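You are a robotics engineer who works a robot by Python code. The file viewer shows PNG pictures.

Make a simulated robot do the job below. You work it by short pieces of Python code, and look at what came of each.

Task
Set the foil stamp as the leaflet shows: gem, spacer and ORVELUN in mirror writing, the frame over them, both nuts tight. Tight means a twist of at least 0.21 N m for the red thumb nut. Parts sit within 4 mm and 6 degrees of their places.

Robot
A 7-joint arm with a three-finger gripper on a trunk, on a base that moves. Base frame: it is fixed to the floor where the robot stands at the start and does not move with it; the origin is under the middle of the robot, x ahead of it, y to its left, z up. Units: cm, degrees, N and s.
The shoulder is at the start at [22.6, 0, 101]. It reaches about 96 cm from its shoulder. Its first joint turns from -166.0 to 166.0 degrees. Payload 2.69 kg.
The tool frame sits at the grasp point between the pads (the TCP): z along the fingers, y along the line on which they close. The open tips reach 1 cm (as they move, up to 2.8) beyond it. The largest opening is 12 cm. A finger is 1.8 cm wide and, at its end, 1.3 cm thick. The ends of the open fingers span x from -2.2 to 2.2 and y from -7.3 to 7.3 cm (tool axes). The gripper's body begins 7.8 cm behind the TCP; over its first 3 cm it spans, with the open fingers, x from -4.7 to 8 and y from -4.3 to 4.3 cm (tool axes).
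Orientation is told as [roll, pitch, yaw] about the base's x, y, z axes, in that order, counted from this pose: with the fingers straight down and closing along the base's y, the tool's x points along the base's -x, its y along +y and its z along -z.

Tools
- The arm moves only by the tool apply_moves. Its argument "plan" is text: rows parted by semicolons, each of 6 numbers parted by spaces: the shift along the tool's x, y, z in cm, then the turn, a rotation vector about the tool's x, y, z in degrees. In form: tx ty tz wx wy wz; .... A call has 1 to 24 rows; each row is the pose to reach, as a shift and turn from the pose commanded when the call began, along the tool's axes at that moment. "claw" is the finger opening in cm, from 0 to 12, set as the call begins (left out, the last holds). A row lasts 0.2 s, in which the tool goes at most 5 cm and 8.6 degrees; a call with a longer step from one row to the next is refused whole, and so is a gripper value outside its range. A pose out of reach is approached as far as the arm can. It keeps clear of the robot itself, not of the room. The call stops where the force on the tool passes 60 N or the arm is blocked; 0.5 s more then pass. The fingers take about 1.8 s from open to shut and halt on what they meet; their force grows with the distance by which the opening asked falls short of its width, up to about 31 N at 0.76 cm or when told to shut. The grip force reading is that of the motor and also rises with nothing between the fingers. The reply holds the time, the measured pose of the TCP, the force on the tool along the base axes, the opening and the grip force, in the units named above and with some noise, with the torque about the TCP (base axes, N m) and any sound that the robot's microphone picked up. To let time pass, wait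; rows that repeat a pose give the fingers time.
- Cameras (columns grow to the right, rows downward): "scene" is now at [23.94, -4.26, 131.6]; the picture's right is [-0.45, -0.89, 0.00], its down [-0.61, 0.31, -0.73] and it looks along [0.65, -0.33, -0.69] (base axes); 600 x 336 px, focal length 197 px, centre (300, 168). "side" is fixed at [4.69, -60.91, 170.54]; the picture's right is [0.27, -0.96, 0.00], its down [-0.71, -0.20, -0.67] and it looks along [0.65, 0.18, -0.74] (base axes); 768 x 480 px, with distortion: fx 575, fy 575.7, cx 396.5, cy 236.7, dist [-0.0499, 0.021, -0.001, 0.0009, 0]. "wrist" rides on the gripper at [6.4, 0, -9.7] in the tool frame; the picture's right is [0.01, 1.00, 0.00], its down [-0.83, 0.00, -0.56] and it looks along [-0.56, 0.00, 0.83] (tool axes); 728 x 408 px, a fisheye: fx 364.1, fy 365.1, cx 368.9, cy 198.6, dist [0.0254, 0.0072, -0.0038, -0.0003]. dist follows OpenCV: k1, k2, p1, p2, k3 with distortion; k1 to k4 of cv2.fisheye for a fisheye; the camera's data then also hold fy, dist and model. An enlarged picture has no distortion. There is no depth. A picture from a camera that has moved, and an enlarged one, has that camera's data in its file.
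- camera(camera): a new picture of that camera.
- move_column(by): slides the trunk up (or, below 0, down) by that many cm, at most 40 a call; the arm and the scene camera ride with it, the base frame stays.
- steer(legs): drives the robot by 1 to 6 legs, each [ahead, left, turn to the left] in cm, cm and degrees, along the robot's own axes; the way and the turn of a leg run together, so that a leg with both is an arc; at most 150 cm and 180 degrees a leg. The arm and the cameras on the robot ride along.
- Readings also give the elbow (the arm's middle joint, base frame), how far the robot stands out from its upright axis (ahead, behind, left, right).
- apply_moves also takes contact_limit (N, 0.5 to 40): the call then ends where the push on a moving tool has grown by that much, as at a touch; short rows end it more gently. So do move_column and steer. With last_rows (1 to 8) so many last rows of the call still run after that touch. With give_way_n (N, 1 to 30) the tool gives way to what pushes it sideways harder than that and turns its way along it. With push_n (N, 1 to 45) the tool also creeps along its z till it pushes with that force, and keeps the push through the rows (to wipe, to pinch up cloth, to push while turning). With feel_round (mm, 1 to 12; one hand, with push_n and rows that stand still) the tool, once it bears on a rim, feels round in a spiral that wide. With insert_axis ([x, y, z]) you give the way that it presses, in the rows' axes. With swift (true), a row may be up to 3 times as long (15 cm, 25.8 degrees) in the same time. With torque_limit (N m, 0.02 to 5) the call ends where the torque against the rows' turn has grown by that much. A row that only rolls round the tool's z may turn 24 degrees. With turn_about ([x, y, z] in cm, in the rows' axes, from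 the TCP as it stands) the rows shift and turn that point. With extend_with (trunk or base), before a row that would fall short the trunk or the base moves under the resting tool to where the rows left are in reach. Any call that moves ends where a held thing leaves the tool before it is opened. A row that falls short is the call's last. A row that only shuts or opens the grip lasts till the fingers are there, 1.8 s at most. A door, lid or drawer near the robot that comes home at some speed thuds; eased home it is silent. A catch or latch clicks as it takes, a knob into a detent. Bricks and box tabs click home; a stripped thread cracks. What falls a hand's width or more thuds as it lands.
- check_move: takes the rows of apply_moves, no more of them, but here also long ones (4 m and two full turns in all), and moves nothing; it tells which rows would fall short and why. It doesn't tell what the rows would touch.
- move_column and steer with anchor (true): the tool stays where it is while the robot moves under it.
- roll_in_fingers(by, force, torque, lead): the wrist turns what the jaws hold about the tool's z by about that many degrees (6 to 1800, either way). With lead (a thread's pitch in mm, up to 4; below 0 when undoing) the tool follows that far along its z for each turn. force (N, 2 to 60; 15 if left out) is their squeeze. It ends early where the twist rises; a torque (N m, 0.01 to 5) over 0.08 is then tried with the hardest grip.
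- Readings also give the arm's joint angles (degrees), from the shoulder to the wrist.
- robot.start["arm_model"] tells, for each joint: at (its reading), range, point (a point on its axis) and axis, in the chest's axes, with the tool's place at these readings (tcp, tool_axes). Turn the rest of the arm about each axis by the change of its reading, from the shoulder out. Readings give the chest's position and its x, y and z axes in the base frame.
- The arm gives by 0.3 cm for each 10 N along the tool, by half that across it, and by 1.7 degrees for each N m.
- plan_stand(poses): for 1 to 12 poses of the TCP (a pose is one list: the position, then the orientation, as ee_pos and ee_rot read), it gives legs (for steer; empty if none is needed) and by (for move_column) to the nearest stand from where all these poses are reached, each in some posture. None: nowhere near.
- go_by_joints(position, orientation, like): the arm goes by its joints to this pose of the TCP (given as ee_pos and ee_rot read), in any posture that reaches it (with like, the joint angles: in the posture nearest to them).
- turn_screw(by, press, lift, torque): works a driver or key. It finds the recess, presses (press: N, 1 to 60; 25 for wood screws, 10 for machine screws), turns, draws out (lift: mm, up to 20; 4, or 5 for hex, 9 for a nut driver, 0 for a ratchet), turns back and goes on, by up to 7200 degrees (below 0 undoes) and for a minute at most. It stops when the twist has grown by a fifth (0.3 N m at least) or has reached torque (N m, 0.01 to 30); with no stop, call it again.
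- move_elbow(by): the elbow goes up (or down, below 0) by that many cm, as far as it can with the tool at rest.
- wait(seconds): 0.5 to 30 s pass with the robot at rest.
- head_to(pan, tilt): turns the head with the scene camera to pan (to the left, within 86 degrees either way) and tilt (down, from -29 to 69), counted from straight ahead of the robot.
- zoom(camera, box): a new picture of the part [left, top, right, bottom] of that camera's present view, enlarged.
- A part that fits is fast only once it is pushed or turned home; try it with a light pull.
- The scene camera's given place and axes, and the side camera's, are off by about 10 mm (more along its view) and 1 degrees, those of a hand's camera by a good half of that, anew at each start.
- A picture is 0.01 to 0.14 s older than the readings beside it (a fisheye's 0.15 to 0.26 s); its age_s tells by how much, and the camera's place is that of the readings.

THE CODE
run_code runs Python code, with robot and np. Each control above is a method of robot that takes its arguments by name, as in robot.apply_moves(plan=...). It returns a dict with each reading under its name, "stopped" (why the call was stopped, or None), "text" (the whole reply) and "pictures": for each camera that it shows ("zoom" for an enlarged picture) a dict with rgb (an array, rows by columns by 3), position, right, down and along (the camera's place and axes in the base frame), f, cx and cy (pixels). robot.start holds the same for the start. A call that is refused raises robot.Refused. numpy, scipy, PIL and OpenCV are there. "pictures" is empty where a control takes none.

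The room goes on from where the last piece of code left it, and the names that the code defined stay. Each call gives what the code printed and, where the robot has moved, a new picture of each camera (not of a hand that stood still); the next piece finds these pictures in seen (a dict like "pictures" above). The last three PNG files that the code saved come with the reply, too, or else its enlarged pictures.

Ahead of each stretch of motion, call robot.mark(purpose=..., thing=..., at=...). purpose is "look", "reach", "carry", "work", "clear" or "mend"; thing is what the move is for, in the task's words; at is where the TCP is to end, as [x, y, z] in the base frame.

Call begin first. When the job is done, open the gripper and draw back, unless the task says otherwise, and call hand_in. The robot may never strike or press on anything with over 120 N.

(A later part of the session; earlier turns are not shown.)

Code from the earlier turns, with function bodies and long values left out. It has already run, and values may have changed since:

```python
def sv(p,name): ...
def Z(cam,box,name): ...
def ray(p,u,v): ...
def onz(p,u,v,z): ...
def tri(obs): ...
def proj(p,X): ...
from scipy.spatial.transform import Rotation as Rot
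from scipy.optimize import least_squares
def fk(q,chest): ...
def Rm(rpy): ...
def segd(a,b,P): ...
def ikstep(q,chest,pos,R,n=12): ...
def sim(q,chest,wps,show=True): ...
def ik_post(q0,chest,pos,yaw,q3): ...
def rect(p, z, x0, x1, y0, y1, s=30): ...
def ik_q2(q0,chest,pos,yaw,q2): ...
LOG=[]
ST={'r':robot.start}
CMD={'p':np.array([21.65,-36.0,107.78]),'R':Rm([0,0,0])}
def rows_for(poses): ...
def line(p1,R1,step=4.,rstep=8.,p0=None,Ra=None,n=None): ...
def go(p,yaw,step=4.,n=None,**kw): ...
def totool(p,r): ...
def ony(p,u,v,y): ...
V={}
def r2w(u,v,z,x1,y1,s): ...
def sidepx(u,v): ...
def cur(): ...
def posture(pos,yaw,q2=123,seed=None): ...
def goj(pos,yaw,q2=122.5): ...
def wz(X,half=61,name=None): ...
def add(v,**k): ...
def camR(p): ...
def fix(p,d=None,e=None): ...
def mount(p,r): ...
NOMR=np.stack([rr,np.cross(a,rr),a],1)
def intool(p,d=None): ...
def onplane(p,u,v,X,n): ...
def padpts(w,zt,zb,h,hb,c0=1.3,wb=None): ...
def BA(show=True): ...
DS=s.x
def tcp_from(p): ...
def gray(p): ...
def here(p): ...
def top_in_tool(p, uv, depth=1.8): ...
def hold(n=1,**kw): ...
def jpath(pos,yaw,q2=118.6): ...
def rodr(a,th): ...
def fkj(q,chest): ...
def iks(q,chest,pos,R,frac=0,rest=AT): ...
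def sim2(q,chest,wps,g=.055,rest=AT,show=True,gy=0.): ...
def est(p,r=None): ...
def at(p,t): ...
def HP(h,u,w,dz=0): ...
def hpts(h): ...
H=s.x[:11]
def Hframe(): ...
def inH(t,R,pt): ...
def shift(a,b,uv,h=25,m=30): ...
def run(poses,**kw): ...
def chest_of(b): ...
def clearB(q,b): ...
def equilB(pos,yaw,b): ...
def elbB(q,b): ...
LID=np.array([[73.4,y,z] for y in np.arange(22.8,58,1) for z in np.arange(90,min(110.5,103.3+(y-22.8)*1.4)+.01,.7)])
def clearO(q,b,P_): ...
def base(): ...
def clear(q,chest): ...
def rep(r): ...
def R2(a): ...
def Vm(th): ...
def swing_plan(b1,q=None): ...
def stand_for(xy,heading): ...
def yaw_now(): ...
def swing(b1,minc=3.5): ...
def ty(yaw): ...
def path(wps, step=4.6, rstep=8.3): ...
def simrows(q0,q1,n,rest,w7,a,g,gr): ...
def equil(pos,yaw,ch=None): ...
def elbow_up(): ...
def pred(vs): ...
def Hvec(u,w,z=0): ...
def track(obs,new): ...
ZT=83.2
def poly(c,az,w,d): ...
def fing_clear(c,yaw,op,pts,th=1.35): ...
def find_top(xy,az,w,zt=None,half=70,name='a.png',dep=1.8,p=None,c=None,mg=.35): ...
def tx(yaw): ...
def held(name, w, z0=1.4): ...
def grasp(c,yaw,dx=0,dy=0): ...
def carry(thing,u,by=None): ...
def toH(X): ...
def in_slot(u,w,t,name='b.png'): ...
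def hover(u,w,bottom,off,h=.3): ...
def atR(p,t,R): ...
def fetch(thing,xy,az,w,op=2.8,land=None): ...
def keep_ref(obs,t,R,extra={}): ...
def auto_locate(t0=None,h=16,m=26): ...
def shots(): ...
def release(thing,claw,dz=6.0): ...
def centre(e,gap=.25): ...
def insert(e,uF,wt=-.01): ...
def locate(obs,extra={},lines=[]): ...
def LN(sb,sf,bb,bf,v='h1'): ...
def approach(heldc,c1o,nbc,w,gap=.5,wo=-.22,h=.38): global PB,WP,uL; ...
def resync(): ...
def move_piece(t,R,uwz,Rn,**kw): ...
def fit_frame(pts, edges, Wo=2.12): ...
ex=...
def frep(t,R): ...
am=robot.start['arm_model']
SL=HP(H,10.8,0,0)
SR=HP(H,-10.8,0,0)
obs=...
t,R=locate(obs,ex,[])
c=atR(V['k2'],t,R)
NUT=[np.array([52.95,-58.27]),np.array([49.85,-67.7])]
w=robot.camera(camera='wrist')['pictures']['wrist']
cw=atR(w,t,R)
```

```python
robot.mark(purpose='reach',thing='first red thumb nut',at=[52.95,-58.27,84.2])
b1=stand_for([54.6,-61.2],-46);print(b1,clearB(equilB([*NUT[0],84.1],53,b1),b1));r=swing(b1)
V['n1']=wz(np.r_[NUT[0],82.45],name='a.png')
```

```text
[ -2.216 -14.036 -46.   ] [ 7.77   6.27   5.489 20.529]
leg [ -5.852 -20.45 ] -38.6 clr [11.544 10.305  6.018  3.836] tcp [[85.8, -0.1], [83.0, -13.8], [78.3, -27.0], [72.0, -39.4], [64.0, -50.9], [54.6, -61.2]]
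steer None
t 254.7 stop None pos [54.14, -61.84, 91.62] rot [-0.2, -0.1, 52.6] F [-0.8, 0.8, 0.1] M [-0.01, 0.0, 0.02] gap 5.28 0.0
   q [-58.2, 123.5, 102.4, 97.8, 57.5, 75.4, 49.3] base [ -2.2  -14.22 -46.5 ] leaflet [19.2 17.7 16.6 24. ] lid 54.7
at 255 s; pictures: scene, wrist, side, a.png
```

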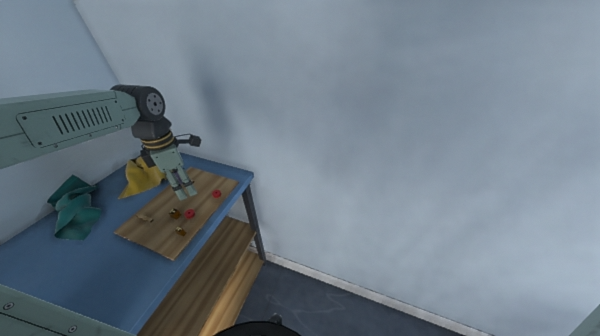

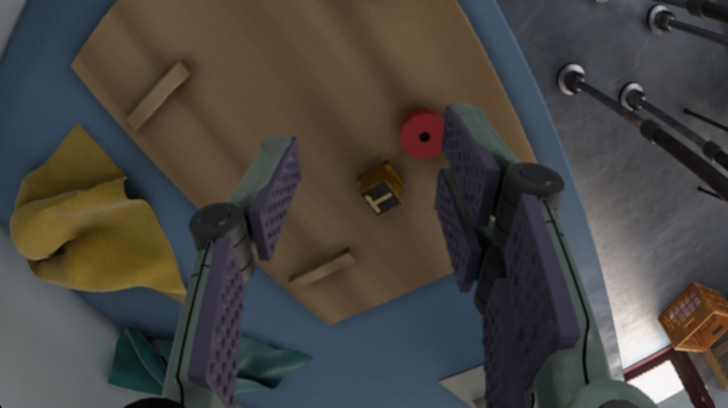

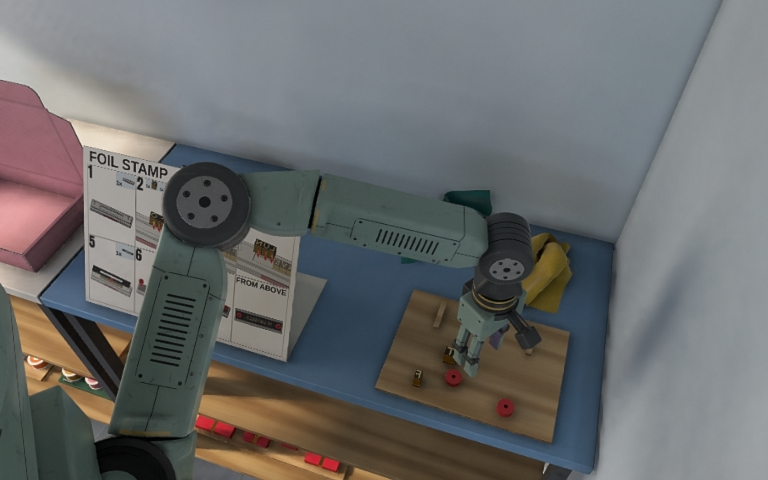

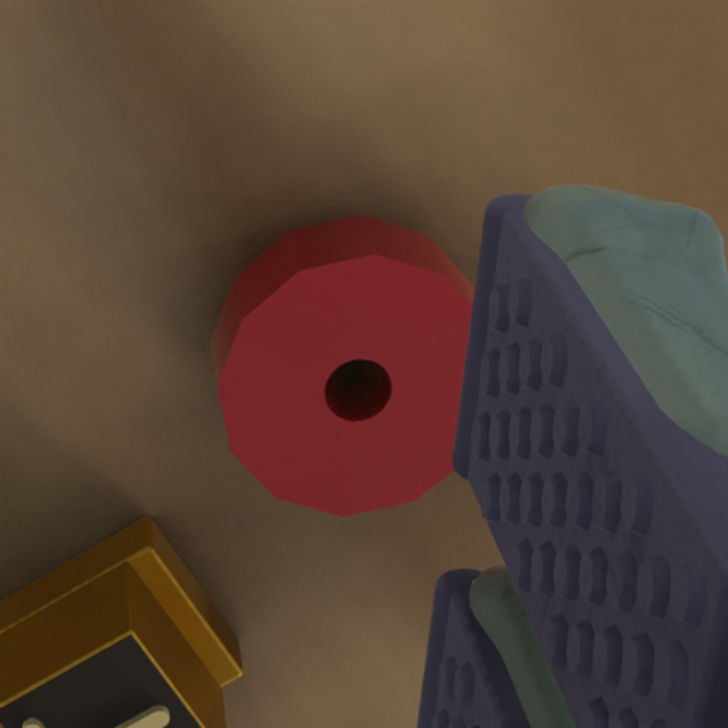

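```python
c=here(V['n1'])
vs=[(373,255),(301,270),(243,318),(218,384),(229,450),(276,498),(344,516),(414,502),(439,274)]
for z in (82.1,82.3,82.45):
    cc=onz(c,358,390,z);P=np.array([onz(c,*uv,z) for uv in vs])-cc
    print(z,cc,np.linalg.norm(P,axis=1).round(2),(np.degrees(np.arctan2(P[:,1],P[:,0]))%30).round(1))
    X=onz(c,373,255,z);print([ (h,proj(c,X-[0,0,h])[0].round(0)) for h in(1.0,1.2,1.4,1.6)])
print(onz(c,131,634,ZT))
```

```text
82.1 [ 52.97  -58.118  82.1  ] [1.43 1.44 1.44 1.43 1.45 1.44 1.44 1.45 1.41] [22.  20.7 20.4 20.4 20.7 21.3 22.  21.7 23.7]
[(1.0, array([360., 220.])), (1.2, array([358., 213.])), (1.4, array([355., 207.])), (1.6, array([353., 201.]))]
82.3 [ 52.943 -58.209  82.3  ] [1.41 1.42 1.42 1.42 1.43 1.43 1.42 1.44 1.4 ] [22.  20.7 20.4 20.4 20.7 21.3 22.  21.7 23.7]
[(1.0, array([360., 220.])), (1.2, array([357., 213.])), (1.4, array([355., 206.])), (1.6, array([353., 200.]))]
82.45 [ 52.922 -58.277  82.45 ] [1.4  1.41 1.41 1.4  1.42 1.41 1.41 1.42 1.39] [22.  20.7 20.4 20.4 20.7 21.3 22.  21.7 23.7]
[(1.0, array([360., 219.])), (1.2, array([357., 213.])), (1.4, array([355., 206.])), (1.6, array([352., 200.]))]
[ 56.15  -57.714  83.2  ]
at 255 s; pictures: none, as the robot has not moved
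```

```python
cs=fix(V['nb'],np.zeros(6),DS) if np.size(DS)==6 else None
print(DS)
for e in (fix(V['nb'],DS),cs):
    print(onz(e,305,221,82.1),onz(e,305,221,82.45),onz(e,554,365,82.1),onz(e,309,128,ZT))
```

```text
[-0.131  0.209 -0.052 -0.452  0.447 -0.448]
[ 53.031 -58.363  82.1  ] [ 52.838 -58.372  82.45 ] [ 50.022 -67.76   82.1  ] [ 56.117 -57.769  83.2  ]
[ 52.815 -58.209  82.1  ] [ 52.624 -58.219  82.45 ] [ 49.712 -67.569  82.1  ] [ 55.902 -57.647  83.2  ]
at 255 s; pictures: none, as the robot has not moved
```

```python
e=fix(V['nb'],DS);off=np.array([-.05,.15])
def foot(uvs):
    P=np.array([onz(e,*uv,ZT)[:2] for uv in uvs])+off;ax=(P[0]+P[1]-P[2]-P[3]);ax/=np.linalg.norm(ax);P[:2]+=ax*.33;P[2:]-=ax*.33
    return np.concatenate([np.linspace(P[i],P[(i+1)%4],12) for i in range(4)])
PT=foot([(271,75),(322,90),(309,128),(257,113)]);PF=foot([(129,185),(159,195),(143,237),(113,228)])
NUT[0]=np.array([52.97,-58.14])
for y in(36.2,51.2,66.2):print(y,fing_clear(NUT[0],y,4.1,PT),fing_clear(NUT[0],y,4.1,PF))
y=36.2;assert min(fing_clear(NUT[0],y,4.1,PT)+fing_clear(NUT[0],y,4.1,PF))>.6
p=CMD['p'][:2];m=p+(NUT[0]-p)*.85
run(path([[*m,87.6,y+2],[*NUT[0],86.2,y]]),claw=4.1);r=rep(robot.wait(seconds=0.5))
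c1=c;V['n2']=wz(np.r_[NUT[0],82.1],name='a.png')
```

```text
36.2 (np.float64(1.87), np.float64(2.33)) (np.float64(6.74), np.float64(1.14))
51.2 (np.float64(1.28), np.float64(3.11)) (np.float64(6.35), np.float64(1.28))
66.2 (np.float64(0.72), np.float64(3.86)) (np.float64(5.87), np.float64(1.82))
t 256.3 stop None pos [53.1, -58.12, 86.25] rot [-0.1, 0.0, 36.3] F [0.2, -0.1, 0.3] M [-0.03, 0.0, 0.04] gap 4.11 0.1
   q [-65.8, 107.5, 93.1, 106.6, 74.1, 82.1, 57.8] base [ -2.21 -14.23 -46.5 ] leaflet [12.2 10.7  9.  20.3] lid 46.6
t 256.8 stop None pos [53.1, -58.11, 86.25] rot [-0.1, 0.0, 36.3] F [-0.7, 1.9, 0.4] M [0.0, -0.02, 0.02] gap 4.11 0.1
   q [-65.8, 107.5, 93.1, 106.6, 74.1, 82.1, 57.8] base [ -2.21 -14.23 -46.5 ] leaflet [12.2 10.7  9.  20.3] lid 46.6
at 257 s; pictures: scene, wrist, side, a.png
```

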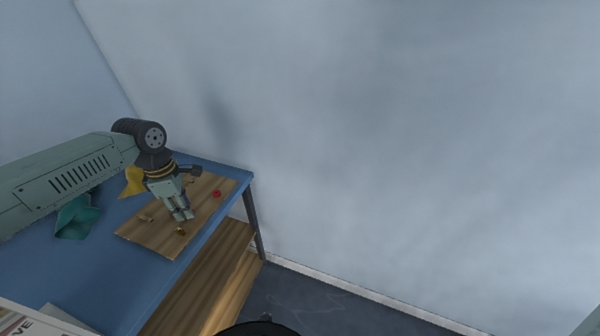

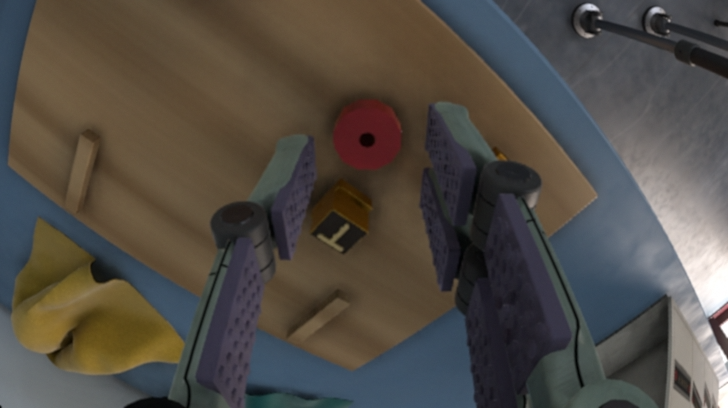

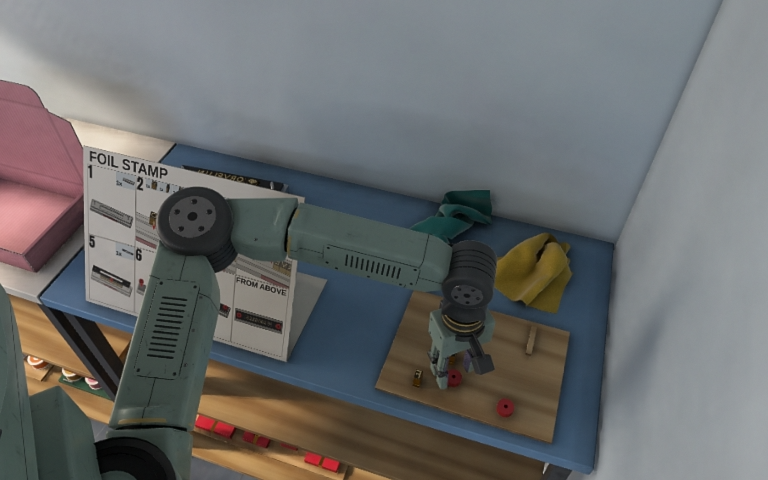

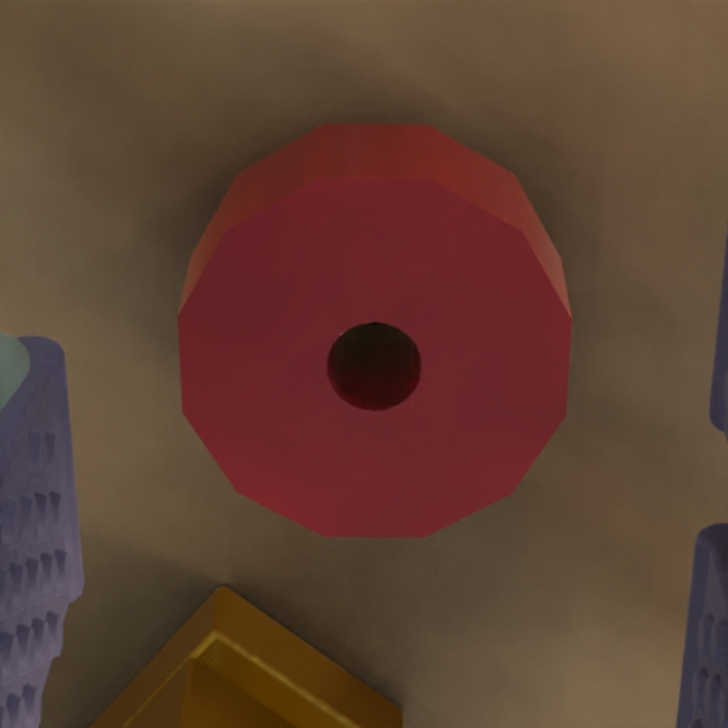

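```python
vs2=[(318,178),(430,178),(524,230),(571,318),(565,413),(512,492),(425,537),(325,537),(238,492),(184,413),(178,318),(225,230)]
c=here(V['n2'])
for z in (81.9,82.1,82.3,82.45):
    P=np.array([onz(c,*uv,z) for uv in vs2]);cc=P.mean(0);P=P-cc
    P1=np.array([onz(c1,*uv,z) for uv in vs])-onz(c1,358,390,z)
    print(z,cc,'r',np.linalg.norm(P,axis=1).mean().round(3),'r far',np.linalg.norm(P1,axis=1).mean().round(3),(np.degrees(np.arctan2(P[:,1],P[:,0]))%30).mean().round(1),'hole',np.linalg.norm(onz(c,327,366,z)-onz(c,422,366,z)))
    X=onz(c,430,178,z);print([ (h,proj(c,X-[0,0,h])[0].round(0)) for h in(1.0,1.1,1.2)])
# T's foot corner on the board, seen from both heights
print(tri([(c1,(151,516)),(c,(222,587))]) if True else 0)
```

```text
81.9 [ 53.085 -58.192  81.9  ] r 1.467 r far 1.451 21.7 hole 0.6936178967853471
[(1.0, array([428., 131.])), (1.1, array([428., 127.])), (1.2, array([428., 122.]))]
82.1 [ 53.011 -58.245  82.1  ] r 1.446 r far 1.436 21.7 hole 0.6837289650872752
[(1.0, array([428., 130.])), (1.1, array([428., 126.])), (1.2, array([428., 122.]))]
82.3 [ 52.937 -58.298  82.3  ] r 1.425 r far 1.421 21.7 hole 0.6738400333892133
[(1.0, array([428., 130.])), (1.1, array([428., 125.])), (1.2, array([428., 121.]))]
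82.45 [ 52.881 -58.338  82.45 ] r 1.41 r far 1.41 21.7 hole 0.6664233346156667
[(1.0, array([428., 129.])), (1.1, array([428., 125.])), (1.2, array([428., 120.]))]
Traceback (most recent call last):
  File "code116", line 9, in <module>
    print(tri([(c1,(151,516)),(c,(222,587))]) if True else 0)
          ~~~^^^^^^^^^^^^^^^^^^^^^^^^^^^^^^^^
  File "code4", line 15, in tri
    A=np.zeros((3,3));b=np.zeros(3);R=[ray(*o) for o in obs]
                                       ~~~^^^^
TypeError: ray() missing 1 required positional argument: 'v'
at 257 s; pictures: none, as the robot has not moved
```

```python
V['T']=Z('wrist',[290,165,390,265],'a.png')
print(tri([(c1,151,516),(c,222,587)]),tri([(c1,358,390),(c,374.5,367)]))
```

```text
(array([ 55.736, -57.793,  81.106]), [0.03, 0.03]) (array([ 52.9  , -58.315,  82.473]), [0.03, 0.03])
at 257 s; pictures: a.png
```

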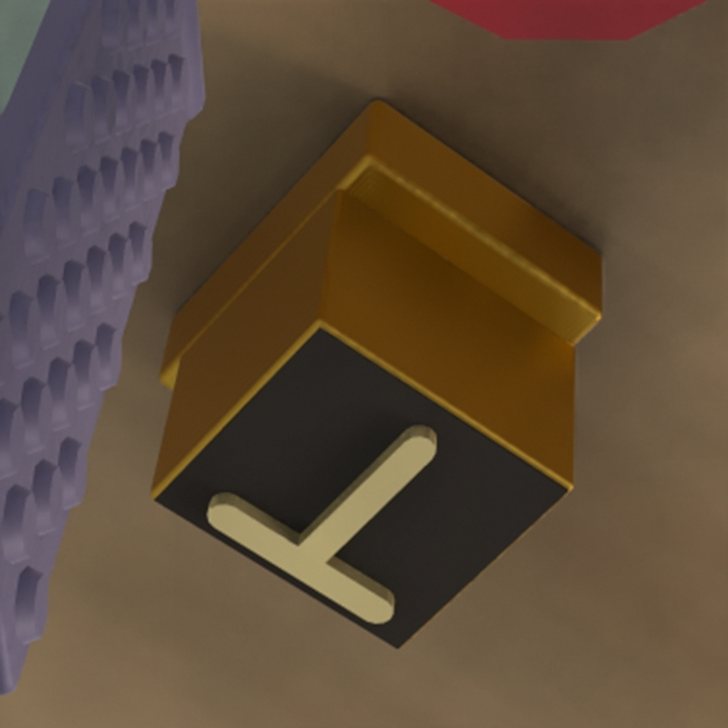

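```python
cT=here(V['T'])
for z in(83.0,83.2,83.4,83.6):
    P=[onz(cT,*uv,z) for uv in((321,322),(574,488),(398,648),(152,495))]
    print(z,[np.linalg.norm(P[i]-P[(i+1)%4]).round(3) for i in range(4)])
    ax=(P[0]-P[3]);ax/=np.linalg.norm(ax)
    s=least_squares(lambda x:np.r_[proj(cT,P[0]+ax*x[0]-[0,0,x[1]])[0]-(376,99),proj(cT,P[1]+ax*x[0]-[0,0,x[1]])[0]-(602,252),proj(cT,P[1]+ax*x[0]-[0,0,x[2]])[0]-(602,316)],[.3,2.3,1.5]);print('  ',s.x,s.fun)
print(tri([(c1,131,634),(cT,321,324)]))
print([ (l['t'],l['ee_pos'],l['contact_force'],l['stopped']) for l in LOG if l['ee_pos'][1]<-45 and l['ee_pos'][2]<84.6][:8])
```

```text
83.0 [np.float64(2.013), np.float64(1.807), np.float64(2.006), np.float64(1.785)]
   [0.28  2.36  1.602] [ 0.141 -2.56  -0.378  2.439 -0.078  0.   ]
83.2 [np.float64(1.982), np.float64(1.779), np.float64(1.975), np.float64(1.757)]
   [0.276 2.323 1.577] [ 0.141 -2.56  -0.378  2.439 -0.078  0.   ]
83.4 [np.float64(1.951), np.float64(1.751), np.float64(1.944), np.float64(1.73)]
   [0.272 2.287 1.553] [ 0.141 -2.56  -0.378  2.439 -0.078  0.   ]
83.6 [np.float64(1.919), np.float64(1.723), np.float64(1.913), np.float64(1.702)]
   [0.267 2.25  1.528] [ 0.141 -2.56  -0.378  2.439 -0.078  0.   ]
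(array([ 56.125, -57.756,  83.204]), [0.04, 0.04])
[(17.0, [56.59, -70.93, 84.2], [-0.1, -0.3, -0.2], None), (17.5, [56.57, -70.95, 84.23], [0.0, -0.1, -0.1], None), (18.6, [56.65, -70.92, 84.35], [0.2, 0.1, 2.4], None), (19.1, [56.65, -70.92, 84.35], [-0.2, -0.5, 2.0], None), (142.9, [57.12, -60.17, 84.59], [-0.4, -0.5, 0.1], None), (143.4, [57.12, -60.17, 84.59], [0.2, 0.5, 0.2], None), (144.0, [57.12, -60.17, 84.59], [0.2, 0.4, 0.6], None), (166.9, [55.81, -51.57, 84.58], [-0.5, -0.3, 0.6], None)]
at 257 s; pictures: none, as the robot has not moved
```

```python
g=np.array([52.89,-58.33]);y=36.6
r=run([(np.r_[g,z],Rm([0,0,y])) for z in(85.7,84.13)],contact_limit=4)
assert not r['stopped']
hold(1,claw=2.2);r=rep(robot.wait(seconds=0.5))
V['n3']=Z('wrist',[308,120,428,240],'a.png')
```

```text
t 258.0 stop None pos [52.82, -58.31, 84.21] rot [-0.1, 0.0, 36.3] F [0.2, 0.1, -0.8] M [0.01, -0.04, 0.0] gap 4.11 0.1
   q [-65.2, 106.1, 95.1, 107.2, 75.9, 80.5, 57.0] base [ -2.21 -14.23 -46.5 ] leaflet [11.5 10.   8.2 20.4] lid 46.4
t 259.5 stop None pos [52.81, -58.32, 84.22] rot [-0.1, 0.0, 36.3] F [-0.5, -0.1, -0.9] M [-0.03, -0.01, -0.03] gap 2.69 15.6
   q [-65.2, 106.1, 95.1, 107.2, 76.0, 80.5, 57.0] base [ -2.21 -14.23 -46.5 ] leaflet [11.5 10.   8.2 20.4] lid 46.4
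t 260.0 stop None pos [52.81, -58.32, 84.22] rot [-0.1, 0.0, 36.3] F [0.4, -0.4, -0.5] M [-0.01, 0.02, -0.01] gap 2.69 15.1
   q [-65.2, 106.1, 95.1, 107.2, 76.0, 80.5, 57.0] base [ -2.21 -14.23 -46.5 ] leaflet [11.5 10.   8.2 20.4] lid 46.4
at 260 s; pictures: scene, wrist, side, a.png
```

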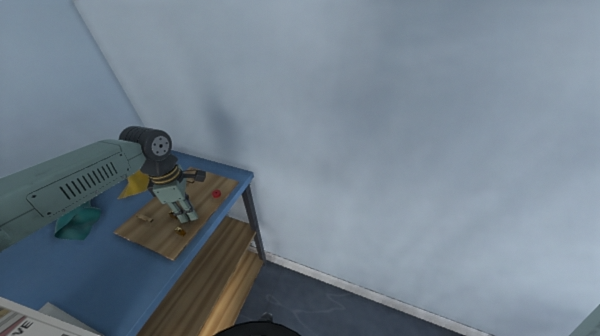

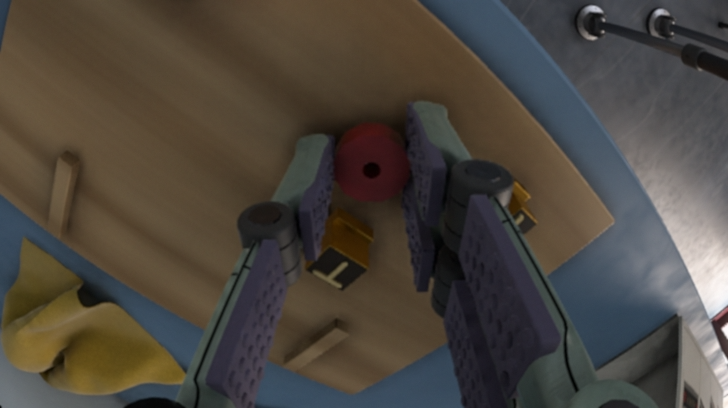

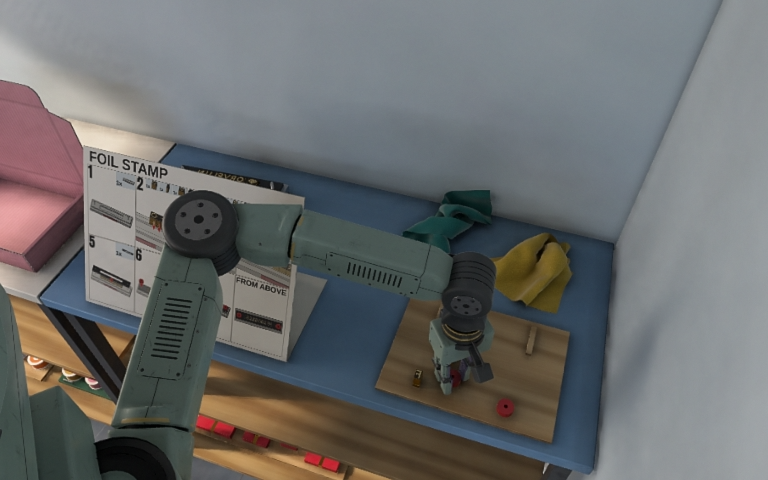

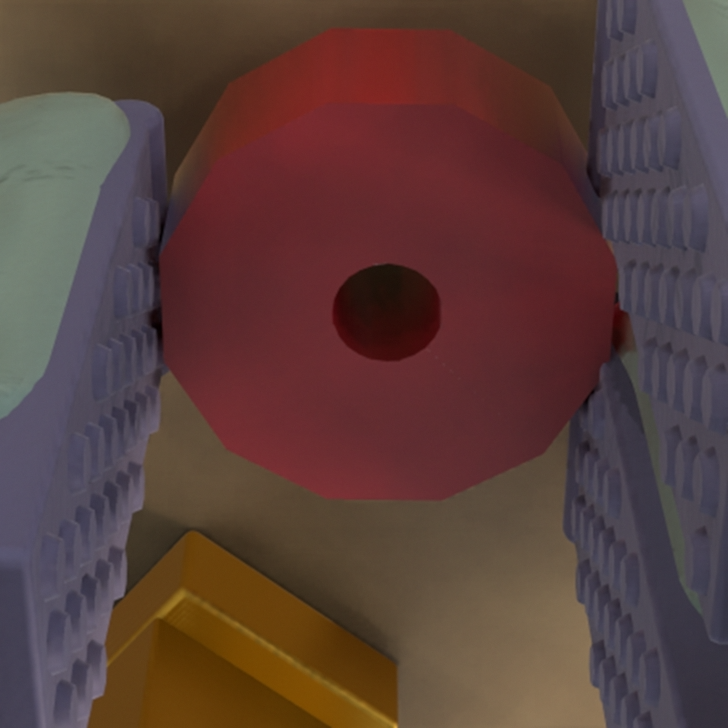

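```python
def fit_nut(v,top,bot=[],r=1.40):
    c=intool(V[v])
    P=np.array([onplane(c,*uv,np.array([0,0,1.7]),np.array([0,0,1.])) for uv in top]);a=np.degrees(np.arctan2(P[:,1],P[:,0]));a0=np.degrees(np.angle(np.exp(1j*np.radians(a*12)).sum()))/12
    ks=np.round((a-a0)/30)
    Pb=[onplane(c,*uv,np.array([0,0,2.8]),np.array([0,0,1.])) for uv in bot];kb=[round((np.degrees(np.arctan2(p[1],p[0]))-a0)/30) for p in Pb]
    def f(x):
        R=Rot.from_rotvec(np.radians([x[3],x[4],0])).as_matrix();o=[]
        for k,uv,h in [(k,uv,0) for k,uv in zip(ks,top)]+[(k,uv,x[6]) for k,uv in zip(kb,bot)]:
            an=np.radians(x[5]+30*k);o+=list(proj(c,x[:3]+R@[r*np.cos(an),r*np.sin(an),h])[0]-uv)
        return np.r_[o,(x[6]-1.1)/.1]
    s=least_squares(f,[0,0,1.7,0,0,a0,1.1]);print('nut',s.x,'rms',np.sqrt(np.mean(s.fun**2)).round(2));return s.x
NX=fit_nut('n3',[(325,103),(455,104),(563,164),(616,262),(607,367),(543,452),(442,500),(329,499),(229,450),(166,364),(160,259),(216,162)],[(333,28),(452,29)])
for hd in(0,5,10):
    for by in(-6,-8,-10,-12,-14):
        b=np.array([11.5,by,hd]);q=equilB([*SL[:2],87],60,b);rel=R2(-hd)@(SL[:2]-b[:2]);e=base()[:2]+R2(base()[2])@rel
        print(b,clearB(q,b).min().round(1),clearO(q,b,LID).min().round(1),q.round(0),'carry',e.round(1),clearB(equilB([*e,92.5],36,base()),base()).min().round(1))
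```

```text
nut [-0.04   0.07   1.63  -0.522 -0.06  14.835  1.132] rms 0.98
Traceback (most recent call last):
  File "code120", line 15, in <module>
    b=np.array([11.5,by,hd]);q=equilB([*SL[:2],87],60,b);rel=R2(-hd)@(SL[:2]-b[:2]);e=base()[:2]+R2(base()[2])@rel
                               ~~~~~~^^^^^^^^^^^^^^^^^^^
  File "code35", line 12, in equilB
    c,Rz=chest_of(b);return equil(Rz.T@(np.array(pos)-c),yaw-b[2],np.zeros(3))
                            ~~~~~^^^^^^^^^^^^^^^^^^^^^^^^^^^^^^^^^^^^^^^^^^^^^
  File "code45", line 5, in equil
    t0,Ra,_=fkj(q,ch)
            ~~~^^^^^^
  File "code26", line 8, in fkj
    P_[i]=R@PT[i]+t+chest;A[i]=R@AX[i]
          ~^~~~~~
ValueError: matmul: Input operand 1 has a mismatch in its core dimension 0, with gufunc signature (n?,k),(k,m?)->(n?,m?) (size 2 is different from 3)
at 260 s; pictures: none, as the robot has not moved
```

```python
PT=np.array(am['point'],float)
q=ST['r']['joint angles'];c_,Rz_=chest_of(base());print(c_+Rz_@fk(q,np.zeros(3))[0],ST['r']['ee_pos'],clearB(q,base()))
for hd in(0,5,10):
    for by in(-6,-8,-10,-12,-14):
        b=np.array([11.5,by,hd]);q=equilB([*SL[:2],87],60,b);rel=R2(-hd)@(SL[:2]-b[:2]);e=base()[:2]+R2(base()[2])@rel
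        print(b,clearB(q,b).min().round(1),clearO(q,b,LID).min().round(1),q.round(0),'carry',e.round(1),clearB(equilB([*e,92.5],36,base()),base()).min().round(1))
```

```text
[ 52.753 -58.161  84.505] [52.81, -58.32, 84.22] [11.464  9.964  8.219 20.438]
[11.5 -6.   0. ] 3.8 2.5 [-65.  98.  87.  93.  82.  93.  92.] carry [ 60.9 -56.5] 5.4
[11.5 -8.   0. ] 2.9 3.3 [-66.  98.  87.  91.  82.  92.  94.] carry [ 62.4 -55.1] 4.9
[ 11.5 -10.    0. ] 2.0 4.0 [-67.  98.  88.  89.  82.  92.  97.] carry [ 63.8 -53.8] 4.4
[ 11.5 -12.    0. ] 1.0 4.7 [-68.  98.  88.  87.  82.  92. 100.] carry [ 65.3 -52.4] 3.9
[ 11.5 -14.    0. ] 0.1 5.4 [-69.  98.  88.  85.  82.  92. 103.] carry [ 66.7 -51. ] 3.3
[11.5 -6.   5. ] 4.6 1.9 [-58.  98.  87.  94.  82.  92.  89.] carry [ 57.  -61.9] 7.0
[11.5 -8.   5. ] 3.8 2.6 [-60.  98.  87.  92.  82.  92.  92.] carry [ 58.6 -60.6] 7.1
[ 11.5 -10.    5. ] 2.9 3.3 [-61.  98.  87.  91.  82.  92.  95.] carry [ 60.1 -59.4] 6.5
[ 11.5 -12.    5. ] 1.9 4.0 [-62.  98.  88.  89.  82.  92.  97.] carry [ 61.7 -58.1] 5.7
[ 11.5 -14.    5. ] 1.0 4.7 [-63.  98.  88.  87.  82.  92. 100.] carry [ 63.3 -56.9] 5.1
[11.5 -6.  10. ] 5.4 1.3 [-52.  98.  87.  94.  82.  92.  87.] carry [ 52.6 -66.8] 6.9
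[11.5 -8.  10. ] 4.5 2.0 [-53.  98.  87.  93.  82.  92.  89.] carry [ 54.3 -65.7] 6.9
[ 11.5 -10.   10. ] 3.7 2.7 [-54.  98.  87.  92.  82.  92.  92.] carry [ 56.  -64.6] 6.9
[ 11.5 -12.   10. ] 2.8 3.4 [-55.  98.  88.  90.  82.  92.  95.] carry [ 57.6 -63.5] 7.0
[ 11.5 -14.   10. ] 1.9 4.1 [-56.  98.  88.  89.  82.  92.  98.] carry [ 59.3 -62.4] 7.1
at 260 s; pictures: none, as the robot has not moved
```

```python
def carry_nut(thing,S,bs,yaw):
    robot.mark(purpose='carry',thing=thing,at=[float(S[0]),float(S[1]),88.2])
    b=base();p=CMD['p'].copy();y0=yaw_now();y1=yaw-(bs[2]-b[2]);y0+=360*round((y1-y0)/360)
    rel=R2(-bs[2])@(S[:2]-bs[:2]);e=b[:2]+R2(b[2])@rel;print('carry point',e)
    run(path([[p[0],p[1],85.8,y0],[p[0],p[1],88.3,y0],[e[0],e[1],91.8,y1]]))
    elbow_up()
    return swing(stand_for(S[:2],bs[2]))
r=carry_nut('first red thumb nut',SL,np.array([11.5,-7.5,0]),101.5)
V['c1']=Z('wrist',[220,0,520,300],'a.png')
cc=here(V['c1']);print({k:tuple(proj(cc,X)[0].round(0)) for k,X in ex.items() if np.all(abs(proj(cc,X)[0]-364)<364)})
```

```text
carry point [ 62.028 -55.484]
t 261.5 stop None pos [62.08, -55.42, 91.77] rot [0.0, -0.1, 54.6] F [0.6, -1.0, 0.1] M [0.05, 0.01, 0.0] gap 2.69 14.4
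   q [-65.6, 110.3, 92.3, 89.6, 69.7, 88.2, 55.5] base [ -2.21 -14.23 -46.5 ] leaflet [13.5 12.   8.4 17.2] lid 47.5
t 262.4 stop None pos [62.05, -55.41, 91.73] rot [-0.1, -0.2, 54.5] F [0.0, 0.7, -0.1] M [0.01, -0.01, -0.01] gap 2.69 14.9
   q [-63.6, 122.4, 105.5, 89.8, 56.8, 77.1, 60.9] base [ -2.21 -14.23 -46.5 ] leaflet [18.9 17.4 12.8 17.2] lid 52.0
leg [10.218 11.92 ] 46.5 clr [13.271 11.771  6.17   5.632] tcp [[62.0, -55.5], [71.0, -44.1], [77.9, -31.5], [82.8, -17.9], [85.4, -3.7], [85.6, 10.7]]
steer None
t 265.6 stop None pos [85.44, 11.22, 91.76] rot [0.0, -0.2, 101.5] F [0.0, -0.2, 0.4] M [-0.01, 0.01, 0.03] gap 2.69 15.1
   q [-63.6, 122.3, 105.4, 89.8, 56.9, 77.2, 60.9] base [11.36 -7.6   0.1 ] leaflet [15.  14.2  8.2 12.4] lid 9.0
{'n1': (np.float64(345.0), np.float64(104.0)), 'n2': (np.float64(430.0), np.float64(122.0)), 'stud': (np.float64(353.0), np.float64(297.0)), 'hole': (np.float64(356.0), np.float64(271.0)), 'fjb': (np.float64(288.0), np.float64(98.0)), 'fjf': (np.float64(478.0), np.float64(137.0)), 'feb': (np.float64(262.0), np.float64(318.0)), 'fef': (np.float64(427.0), np.float64(347.0)), 'u2': (np.float64(452.0), np.float64(7.0)), 'm1': (np.float64(360.0), np.float64(4.0)), 'm2': (np.float64(451.0), np.float64(23.0)), 'fwb': (np.float64(338.0), np.float64(108.0)), 'fwf': (np.float64(431.0), np.float64(126.0))}
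at 266 s; pictures: scene, wrist, side, a.png
```

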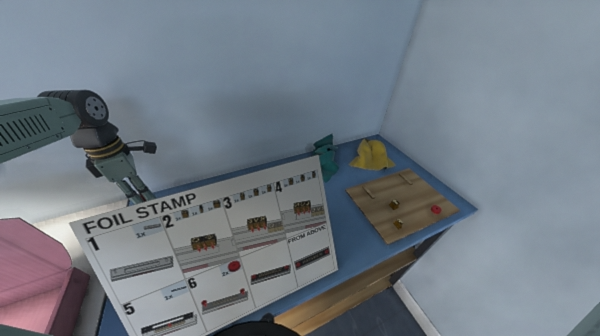

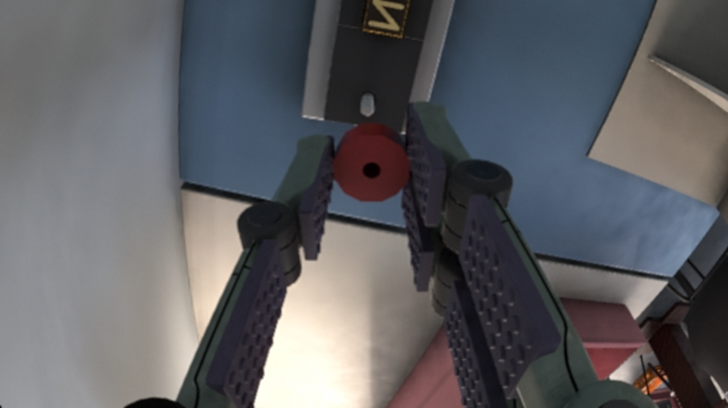

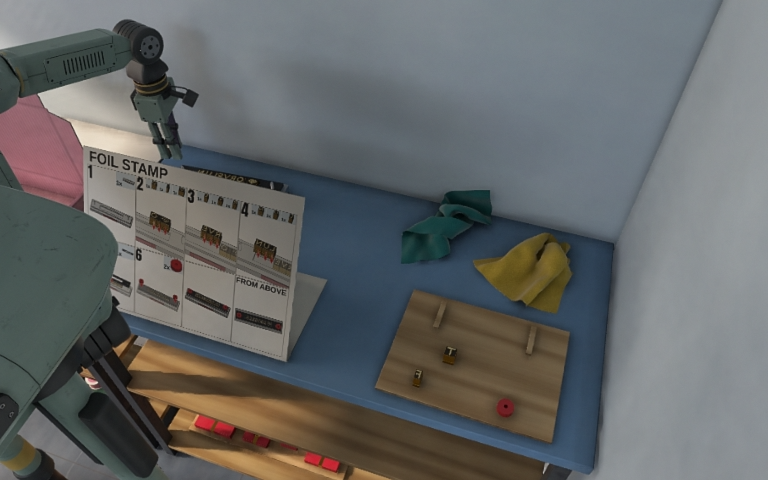

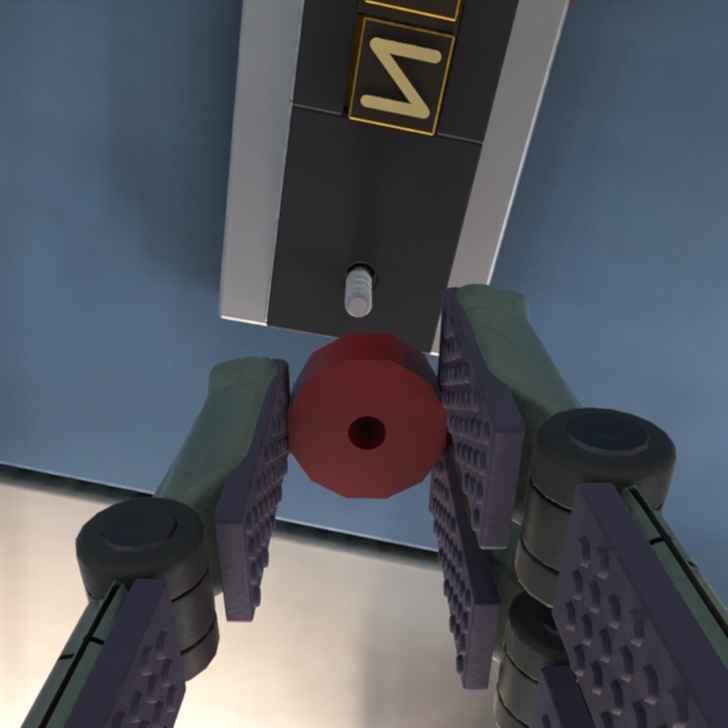

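```python
V['c2']=Z('wrist',[296,0,446,150],'a.png');V['n4']=Z('wrist',[308,120,428,240],'b.png');V['s1']=Z('side',[140,120,204,180],'c.png')
```

```text
at 266 s; pictures: a.png, b.png, c.png
```

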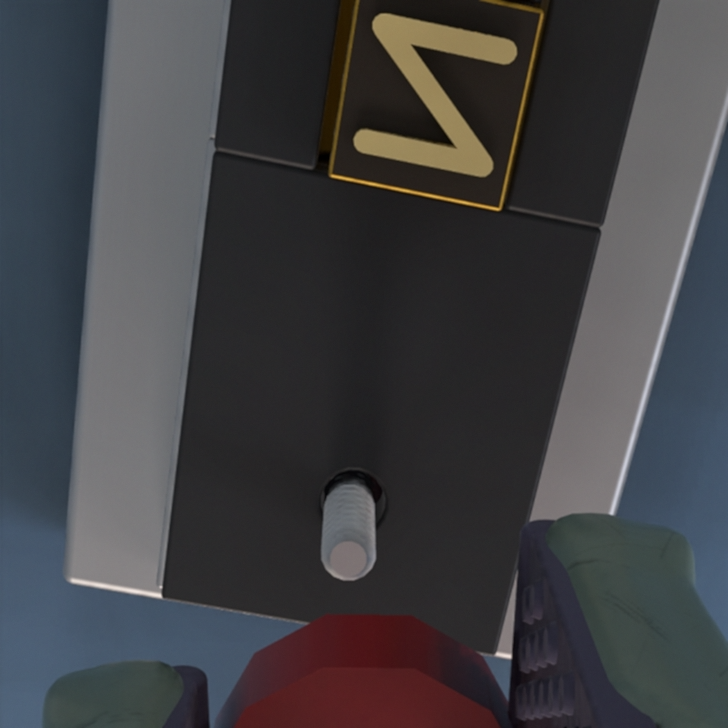

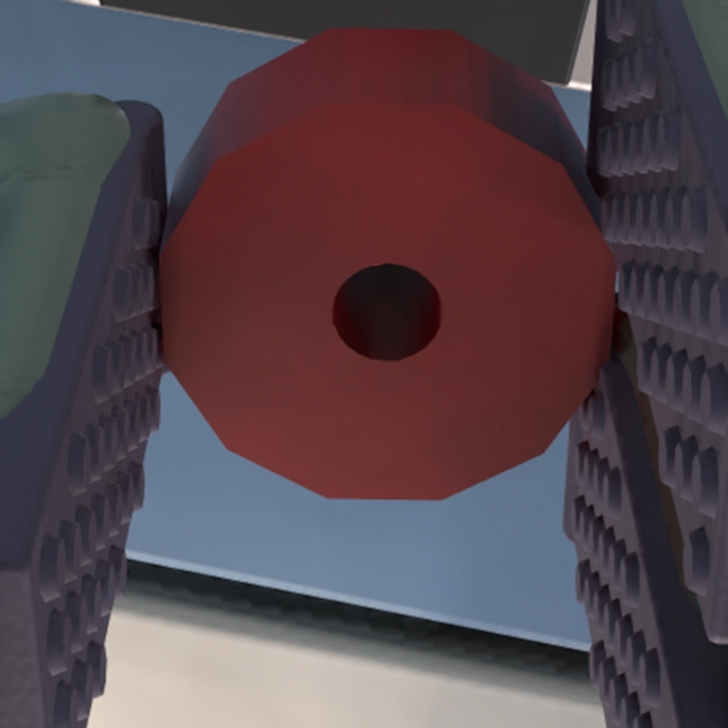

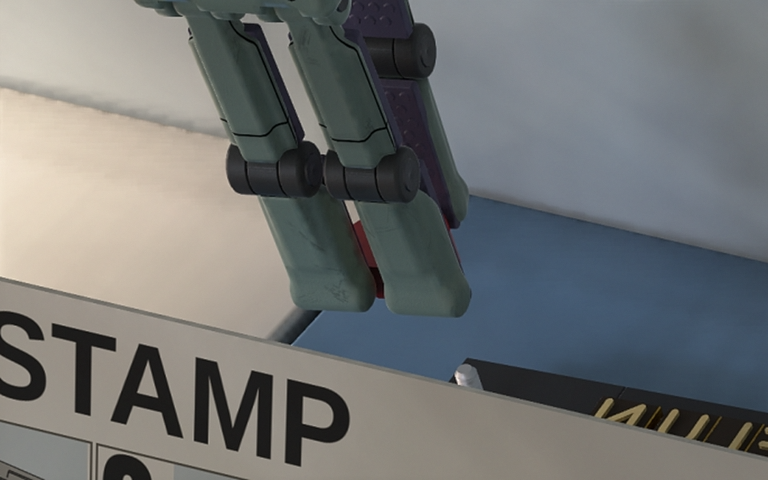

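```python
ck=atR(V['k2'],t,R)
ok2=dict(stud=(350.5,543),hole=(354,459),fjb=(208,282),fjf=(504,285),feb=(221,530),fef=(486,533),n1=(291,308),n2=(423,310),m2=(426,203),fwb=(285,282),fwf=(429,283),pb=(149,485))
oc2=dict(stud=(348.5,559),hole=(353,500),fjb=(214,152),fjf=(602,229),feb=(162,597),fef=(496,654),n1=(330,175),n2=(501,209),m2=(544,11),fwb=(316,171),fwf=(507,210),pb=(67,581))
R_=camR(V['c2'])@NOMR.T;ks=list(ok2)
def f(x):
    cam=atR(V['c2'],x[:3],Rot.from_rotvec(np.radians(x[3:6])).as_matrix()@R_);X=x[6:].reshape(-1,3)
    return np.r_[(proj(ck,X)-[ok2[k] for k in ks]).ravel(),(proj(cam,X)-[oc2[k] for k in ks]).ravel(),(x[:3]-CMD['p'])/.2,x[3:6]/.1,(X[[6,7,8],2]-H[2]-1.57)/.01]
s=least_squares(f,np.r_[CMD['p'],0,0,0,np.ravel([ex.get(k,HP(H,12.8,3.4,-.8)) for k in ks])])
print(s.x[:3]-CMD['p'],s.x[3:6],np.abs(s.fun).max());EL={k:X for k,X in zip(ks,s.x[6:].reshape(-1,3))}
for k in ks:print(k,toH(EL[k]).round(3))
t2=s.x[:3];R2_=Rot.from_rotvec(np.radians(s.x[3:6])).as_matrix()@R_
NB=np.array([NX[0],NX[1]+.01,NX[2]+1.6]);print('nut bottom',inH(t2,R2_,NB))
```

```text
[ 0.133 -0.201 -0.052] [-0.004 -0.014 -0.073] 1.0043819264692821
stud [10.702  0.03   2.47 ]
hole [10.554  0.006  0.906]
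fjb [7.216 2.081 0.883]
fjf [ 7.203 -2.078  0.897]
feb [12.168  2.084  0.854]
fef [12.153 -2.091  0.87 ]
n1 [7.121 0.87  1.569]
n2 [ 7.119 -0.908  1.571]
m2 [ 5.356 -0.904  1.569]
fwb [7.202 1.005 0.881]
fwf [ 7.208 -1.037  0.865]
pb [12.853  3.452 -0.799]
nut bottom [11.136 -0.247  5.738]
at 266 s; pictures: none, as the robot has not moved
```

```python
Rt=Rm([0,0,101.5]);tt=EL['stud']+[0,0,.4]-Rt@NB;pt=CMD['p']+(tt-t2);print(tt,pt)
r=run([(CMD['p']+(pt-CMD['p'])*[.9,.9,.65],Rt),(pt,Rt)])
r=rep(robot.wait(seconds=0.5))
V['c3']=Z('wrist',[276,0,456,180],'a.png')
def pr(v,E):
    cc=here(V[v]);print({k:tuple(int(round(a)) for a in proj(cc,X)[0]) for k,X in E.items() if np.all(abs(proj(cc,X)[0]-364)<364)})
pr('c3',EL)
```

```text
[85.762 10.579 88.871] [85.629 10.779 88.923]
t 266.8 stop None pos [85.86, 10.54, 88.76] rot [0.1, -0.2, 101.5] F [-0.1, 0.0, -0.2] M [-0.02, 0.04, 0.01] gap 2.69 14.3
   q [-63.5, 116.4, 103.0, 90.8, 63.2, 78.1, 57.3] base [11.36 -7.6   0.1 ] leaflet [13.2 12.2  5.8 12.8] lid 8.3
t 267.3 stop None pos [85.86, 10.55, 88.77] rot [0.1, -0.2, 101.5] F [0.4, 0.3, 0.1] M [0.02, -0.02, -0.04] gap 2.69 15.0
   q [-63.5, 116.4, 103.0, 90.8, 63.2, 78.1, 57.4] base [11.36 -7.6   0.1 ] leaflet [13.2 12.2  5.8 12.8] lid 8.3
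{'stud': (379, 588), 'hole': (383, 523), 'fjb': (249, 195), 'fjf': (627, 270), 'feb': (199, 611), 'fef': (518, 664), 'n1': (362, 220), 'n2': (531, 254), 'm2': (576, 62), 'fwb': (349, 214), 'fwf': (534, 251), 'pb': (110, 587)}
at 267 s; pictures: scene, wrist, side, a.png
```

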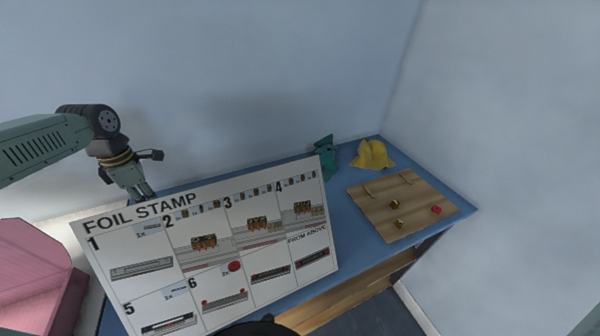

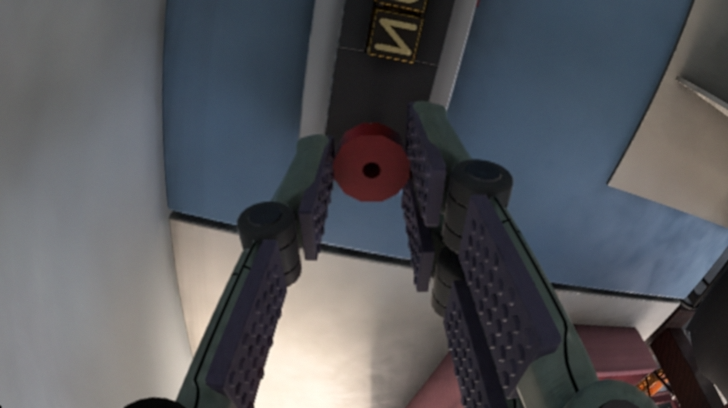

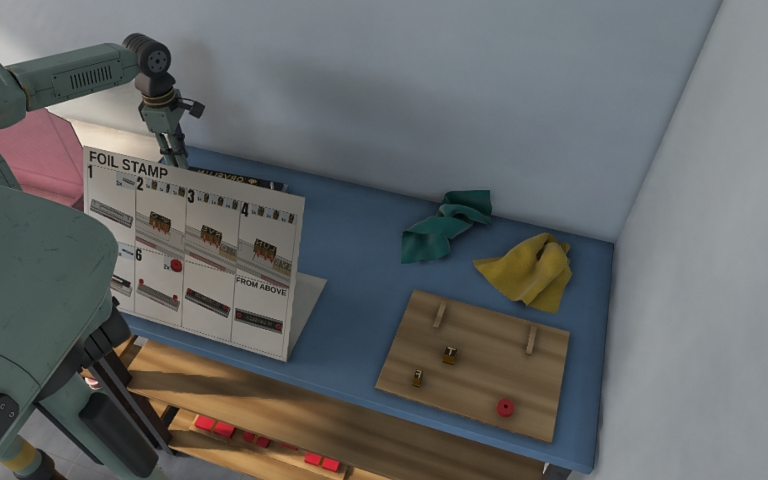

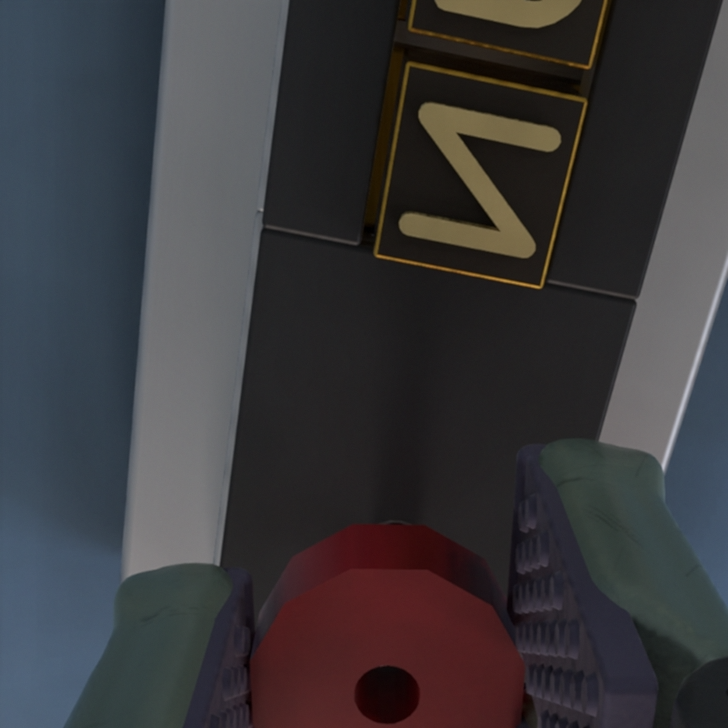

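```python
EL.update(m1=ex['m1'],u1=ex['u1'],u2=ex['u2'])
t3,R3=locate(dict(c3=dict(fjb=(262,227),fjf=(639,299),n1=(374,256),n2=(543,289),m2=(587,99),m1=(406,62),u1=(409,29),u2=(592,67),fwb=(361,246))),EL)
print('nut-stud',inH(t3,R3,NB)-toH(EL['stud']),'hole edge',toH(onz(atR(V['c3'],t3,R3),397,519,EL['hole'][2])),toH(onz(atR(V['c2'],t2,R2_),353,467,EL['hole'][2])))
```

```text
TCP-cmd [ 0.188 -0.27  -0.145] rot [ 0.044 -0.015 -0.103] res [1.6 2.3 1.7 2.  1.  1.3 0.5 1.5 0.5] []
nut-stud [-0.065  0.048  0.307] hole edge [10.149  0.043  0.906] [10.174  0.077  0.906]
at 267 s; pictures: none, as the robot has not moved
```

```python
p=CMD['p']+Hvec(.055,-.055,0);P0=p.copy()
r=run([(p-[0,0,z],Rt) for z in (0.12,0.35,0.55,0.75,0.95,1.2)],contact_limit=3)
r=rep(robot.wait(seconds=0.5));print(r['mean force'],CMD['p'])
V['c3']=Z('wrist',[276,0,456,180],'a.png');V['n4']=Z('wrist',[308,120,428,240],'b.png')
```

```text
t 268.8 stop None pos [85.65, 10.56, 87.63] rot [0.0, -0.3, 101.5] F [0.3, -0.2, -0.2] M [0.0, -0.01, 0.02] gap 2.69 15.3
   q [-64.8, 110.1, 97.8, 91.6, 70.0, 82.2, 54.7] base [11.36 -7.6   0.1 ] leaflet [12.2 11.2  4.3 12.6] lid 6.3
t 269.3 stop None pos [85.65, 10.56, 87.63] rot [0.0, -0.2, 101.5] F [1.1, -0.3, -0.1] M [-0.02, -0.03, -0.04] gap 2.69 14.7
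   q [-64.8, 110.1, 97.8, 91.6, 70.0, 82.2, 54.7] base [11.36 -7.6   0.1 ] leaflet [12.2 11.2  4.3 12.6] lid 6.3
[0.65, 0.02, -0.33] [85.572 10.833 87.723]
at 269 s; pictures: scene, wrist, side, a.png, b.png
```

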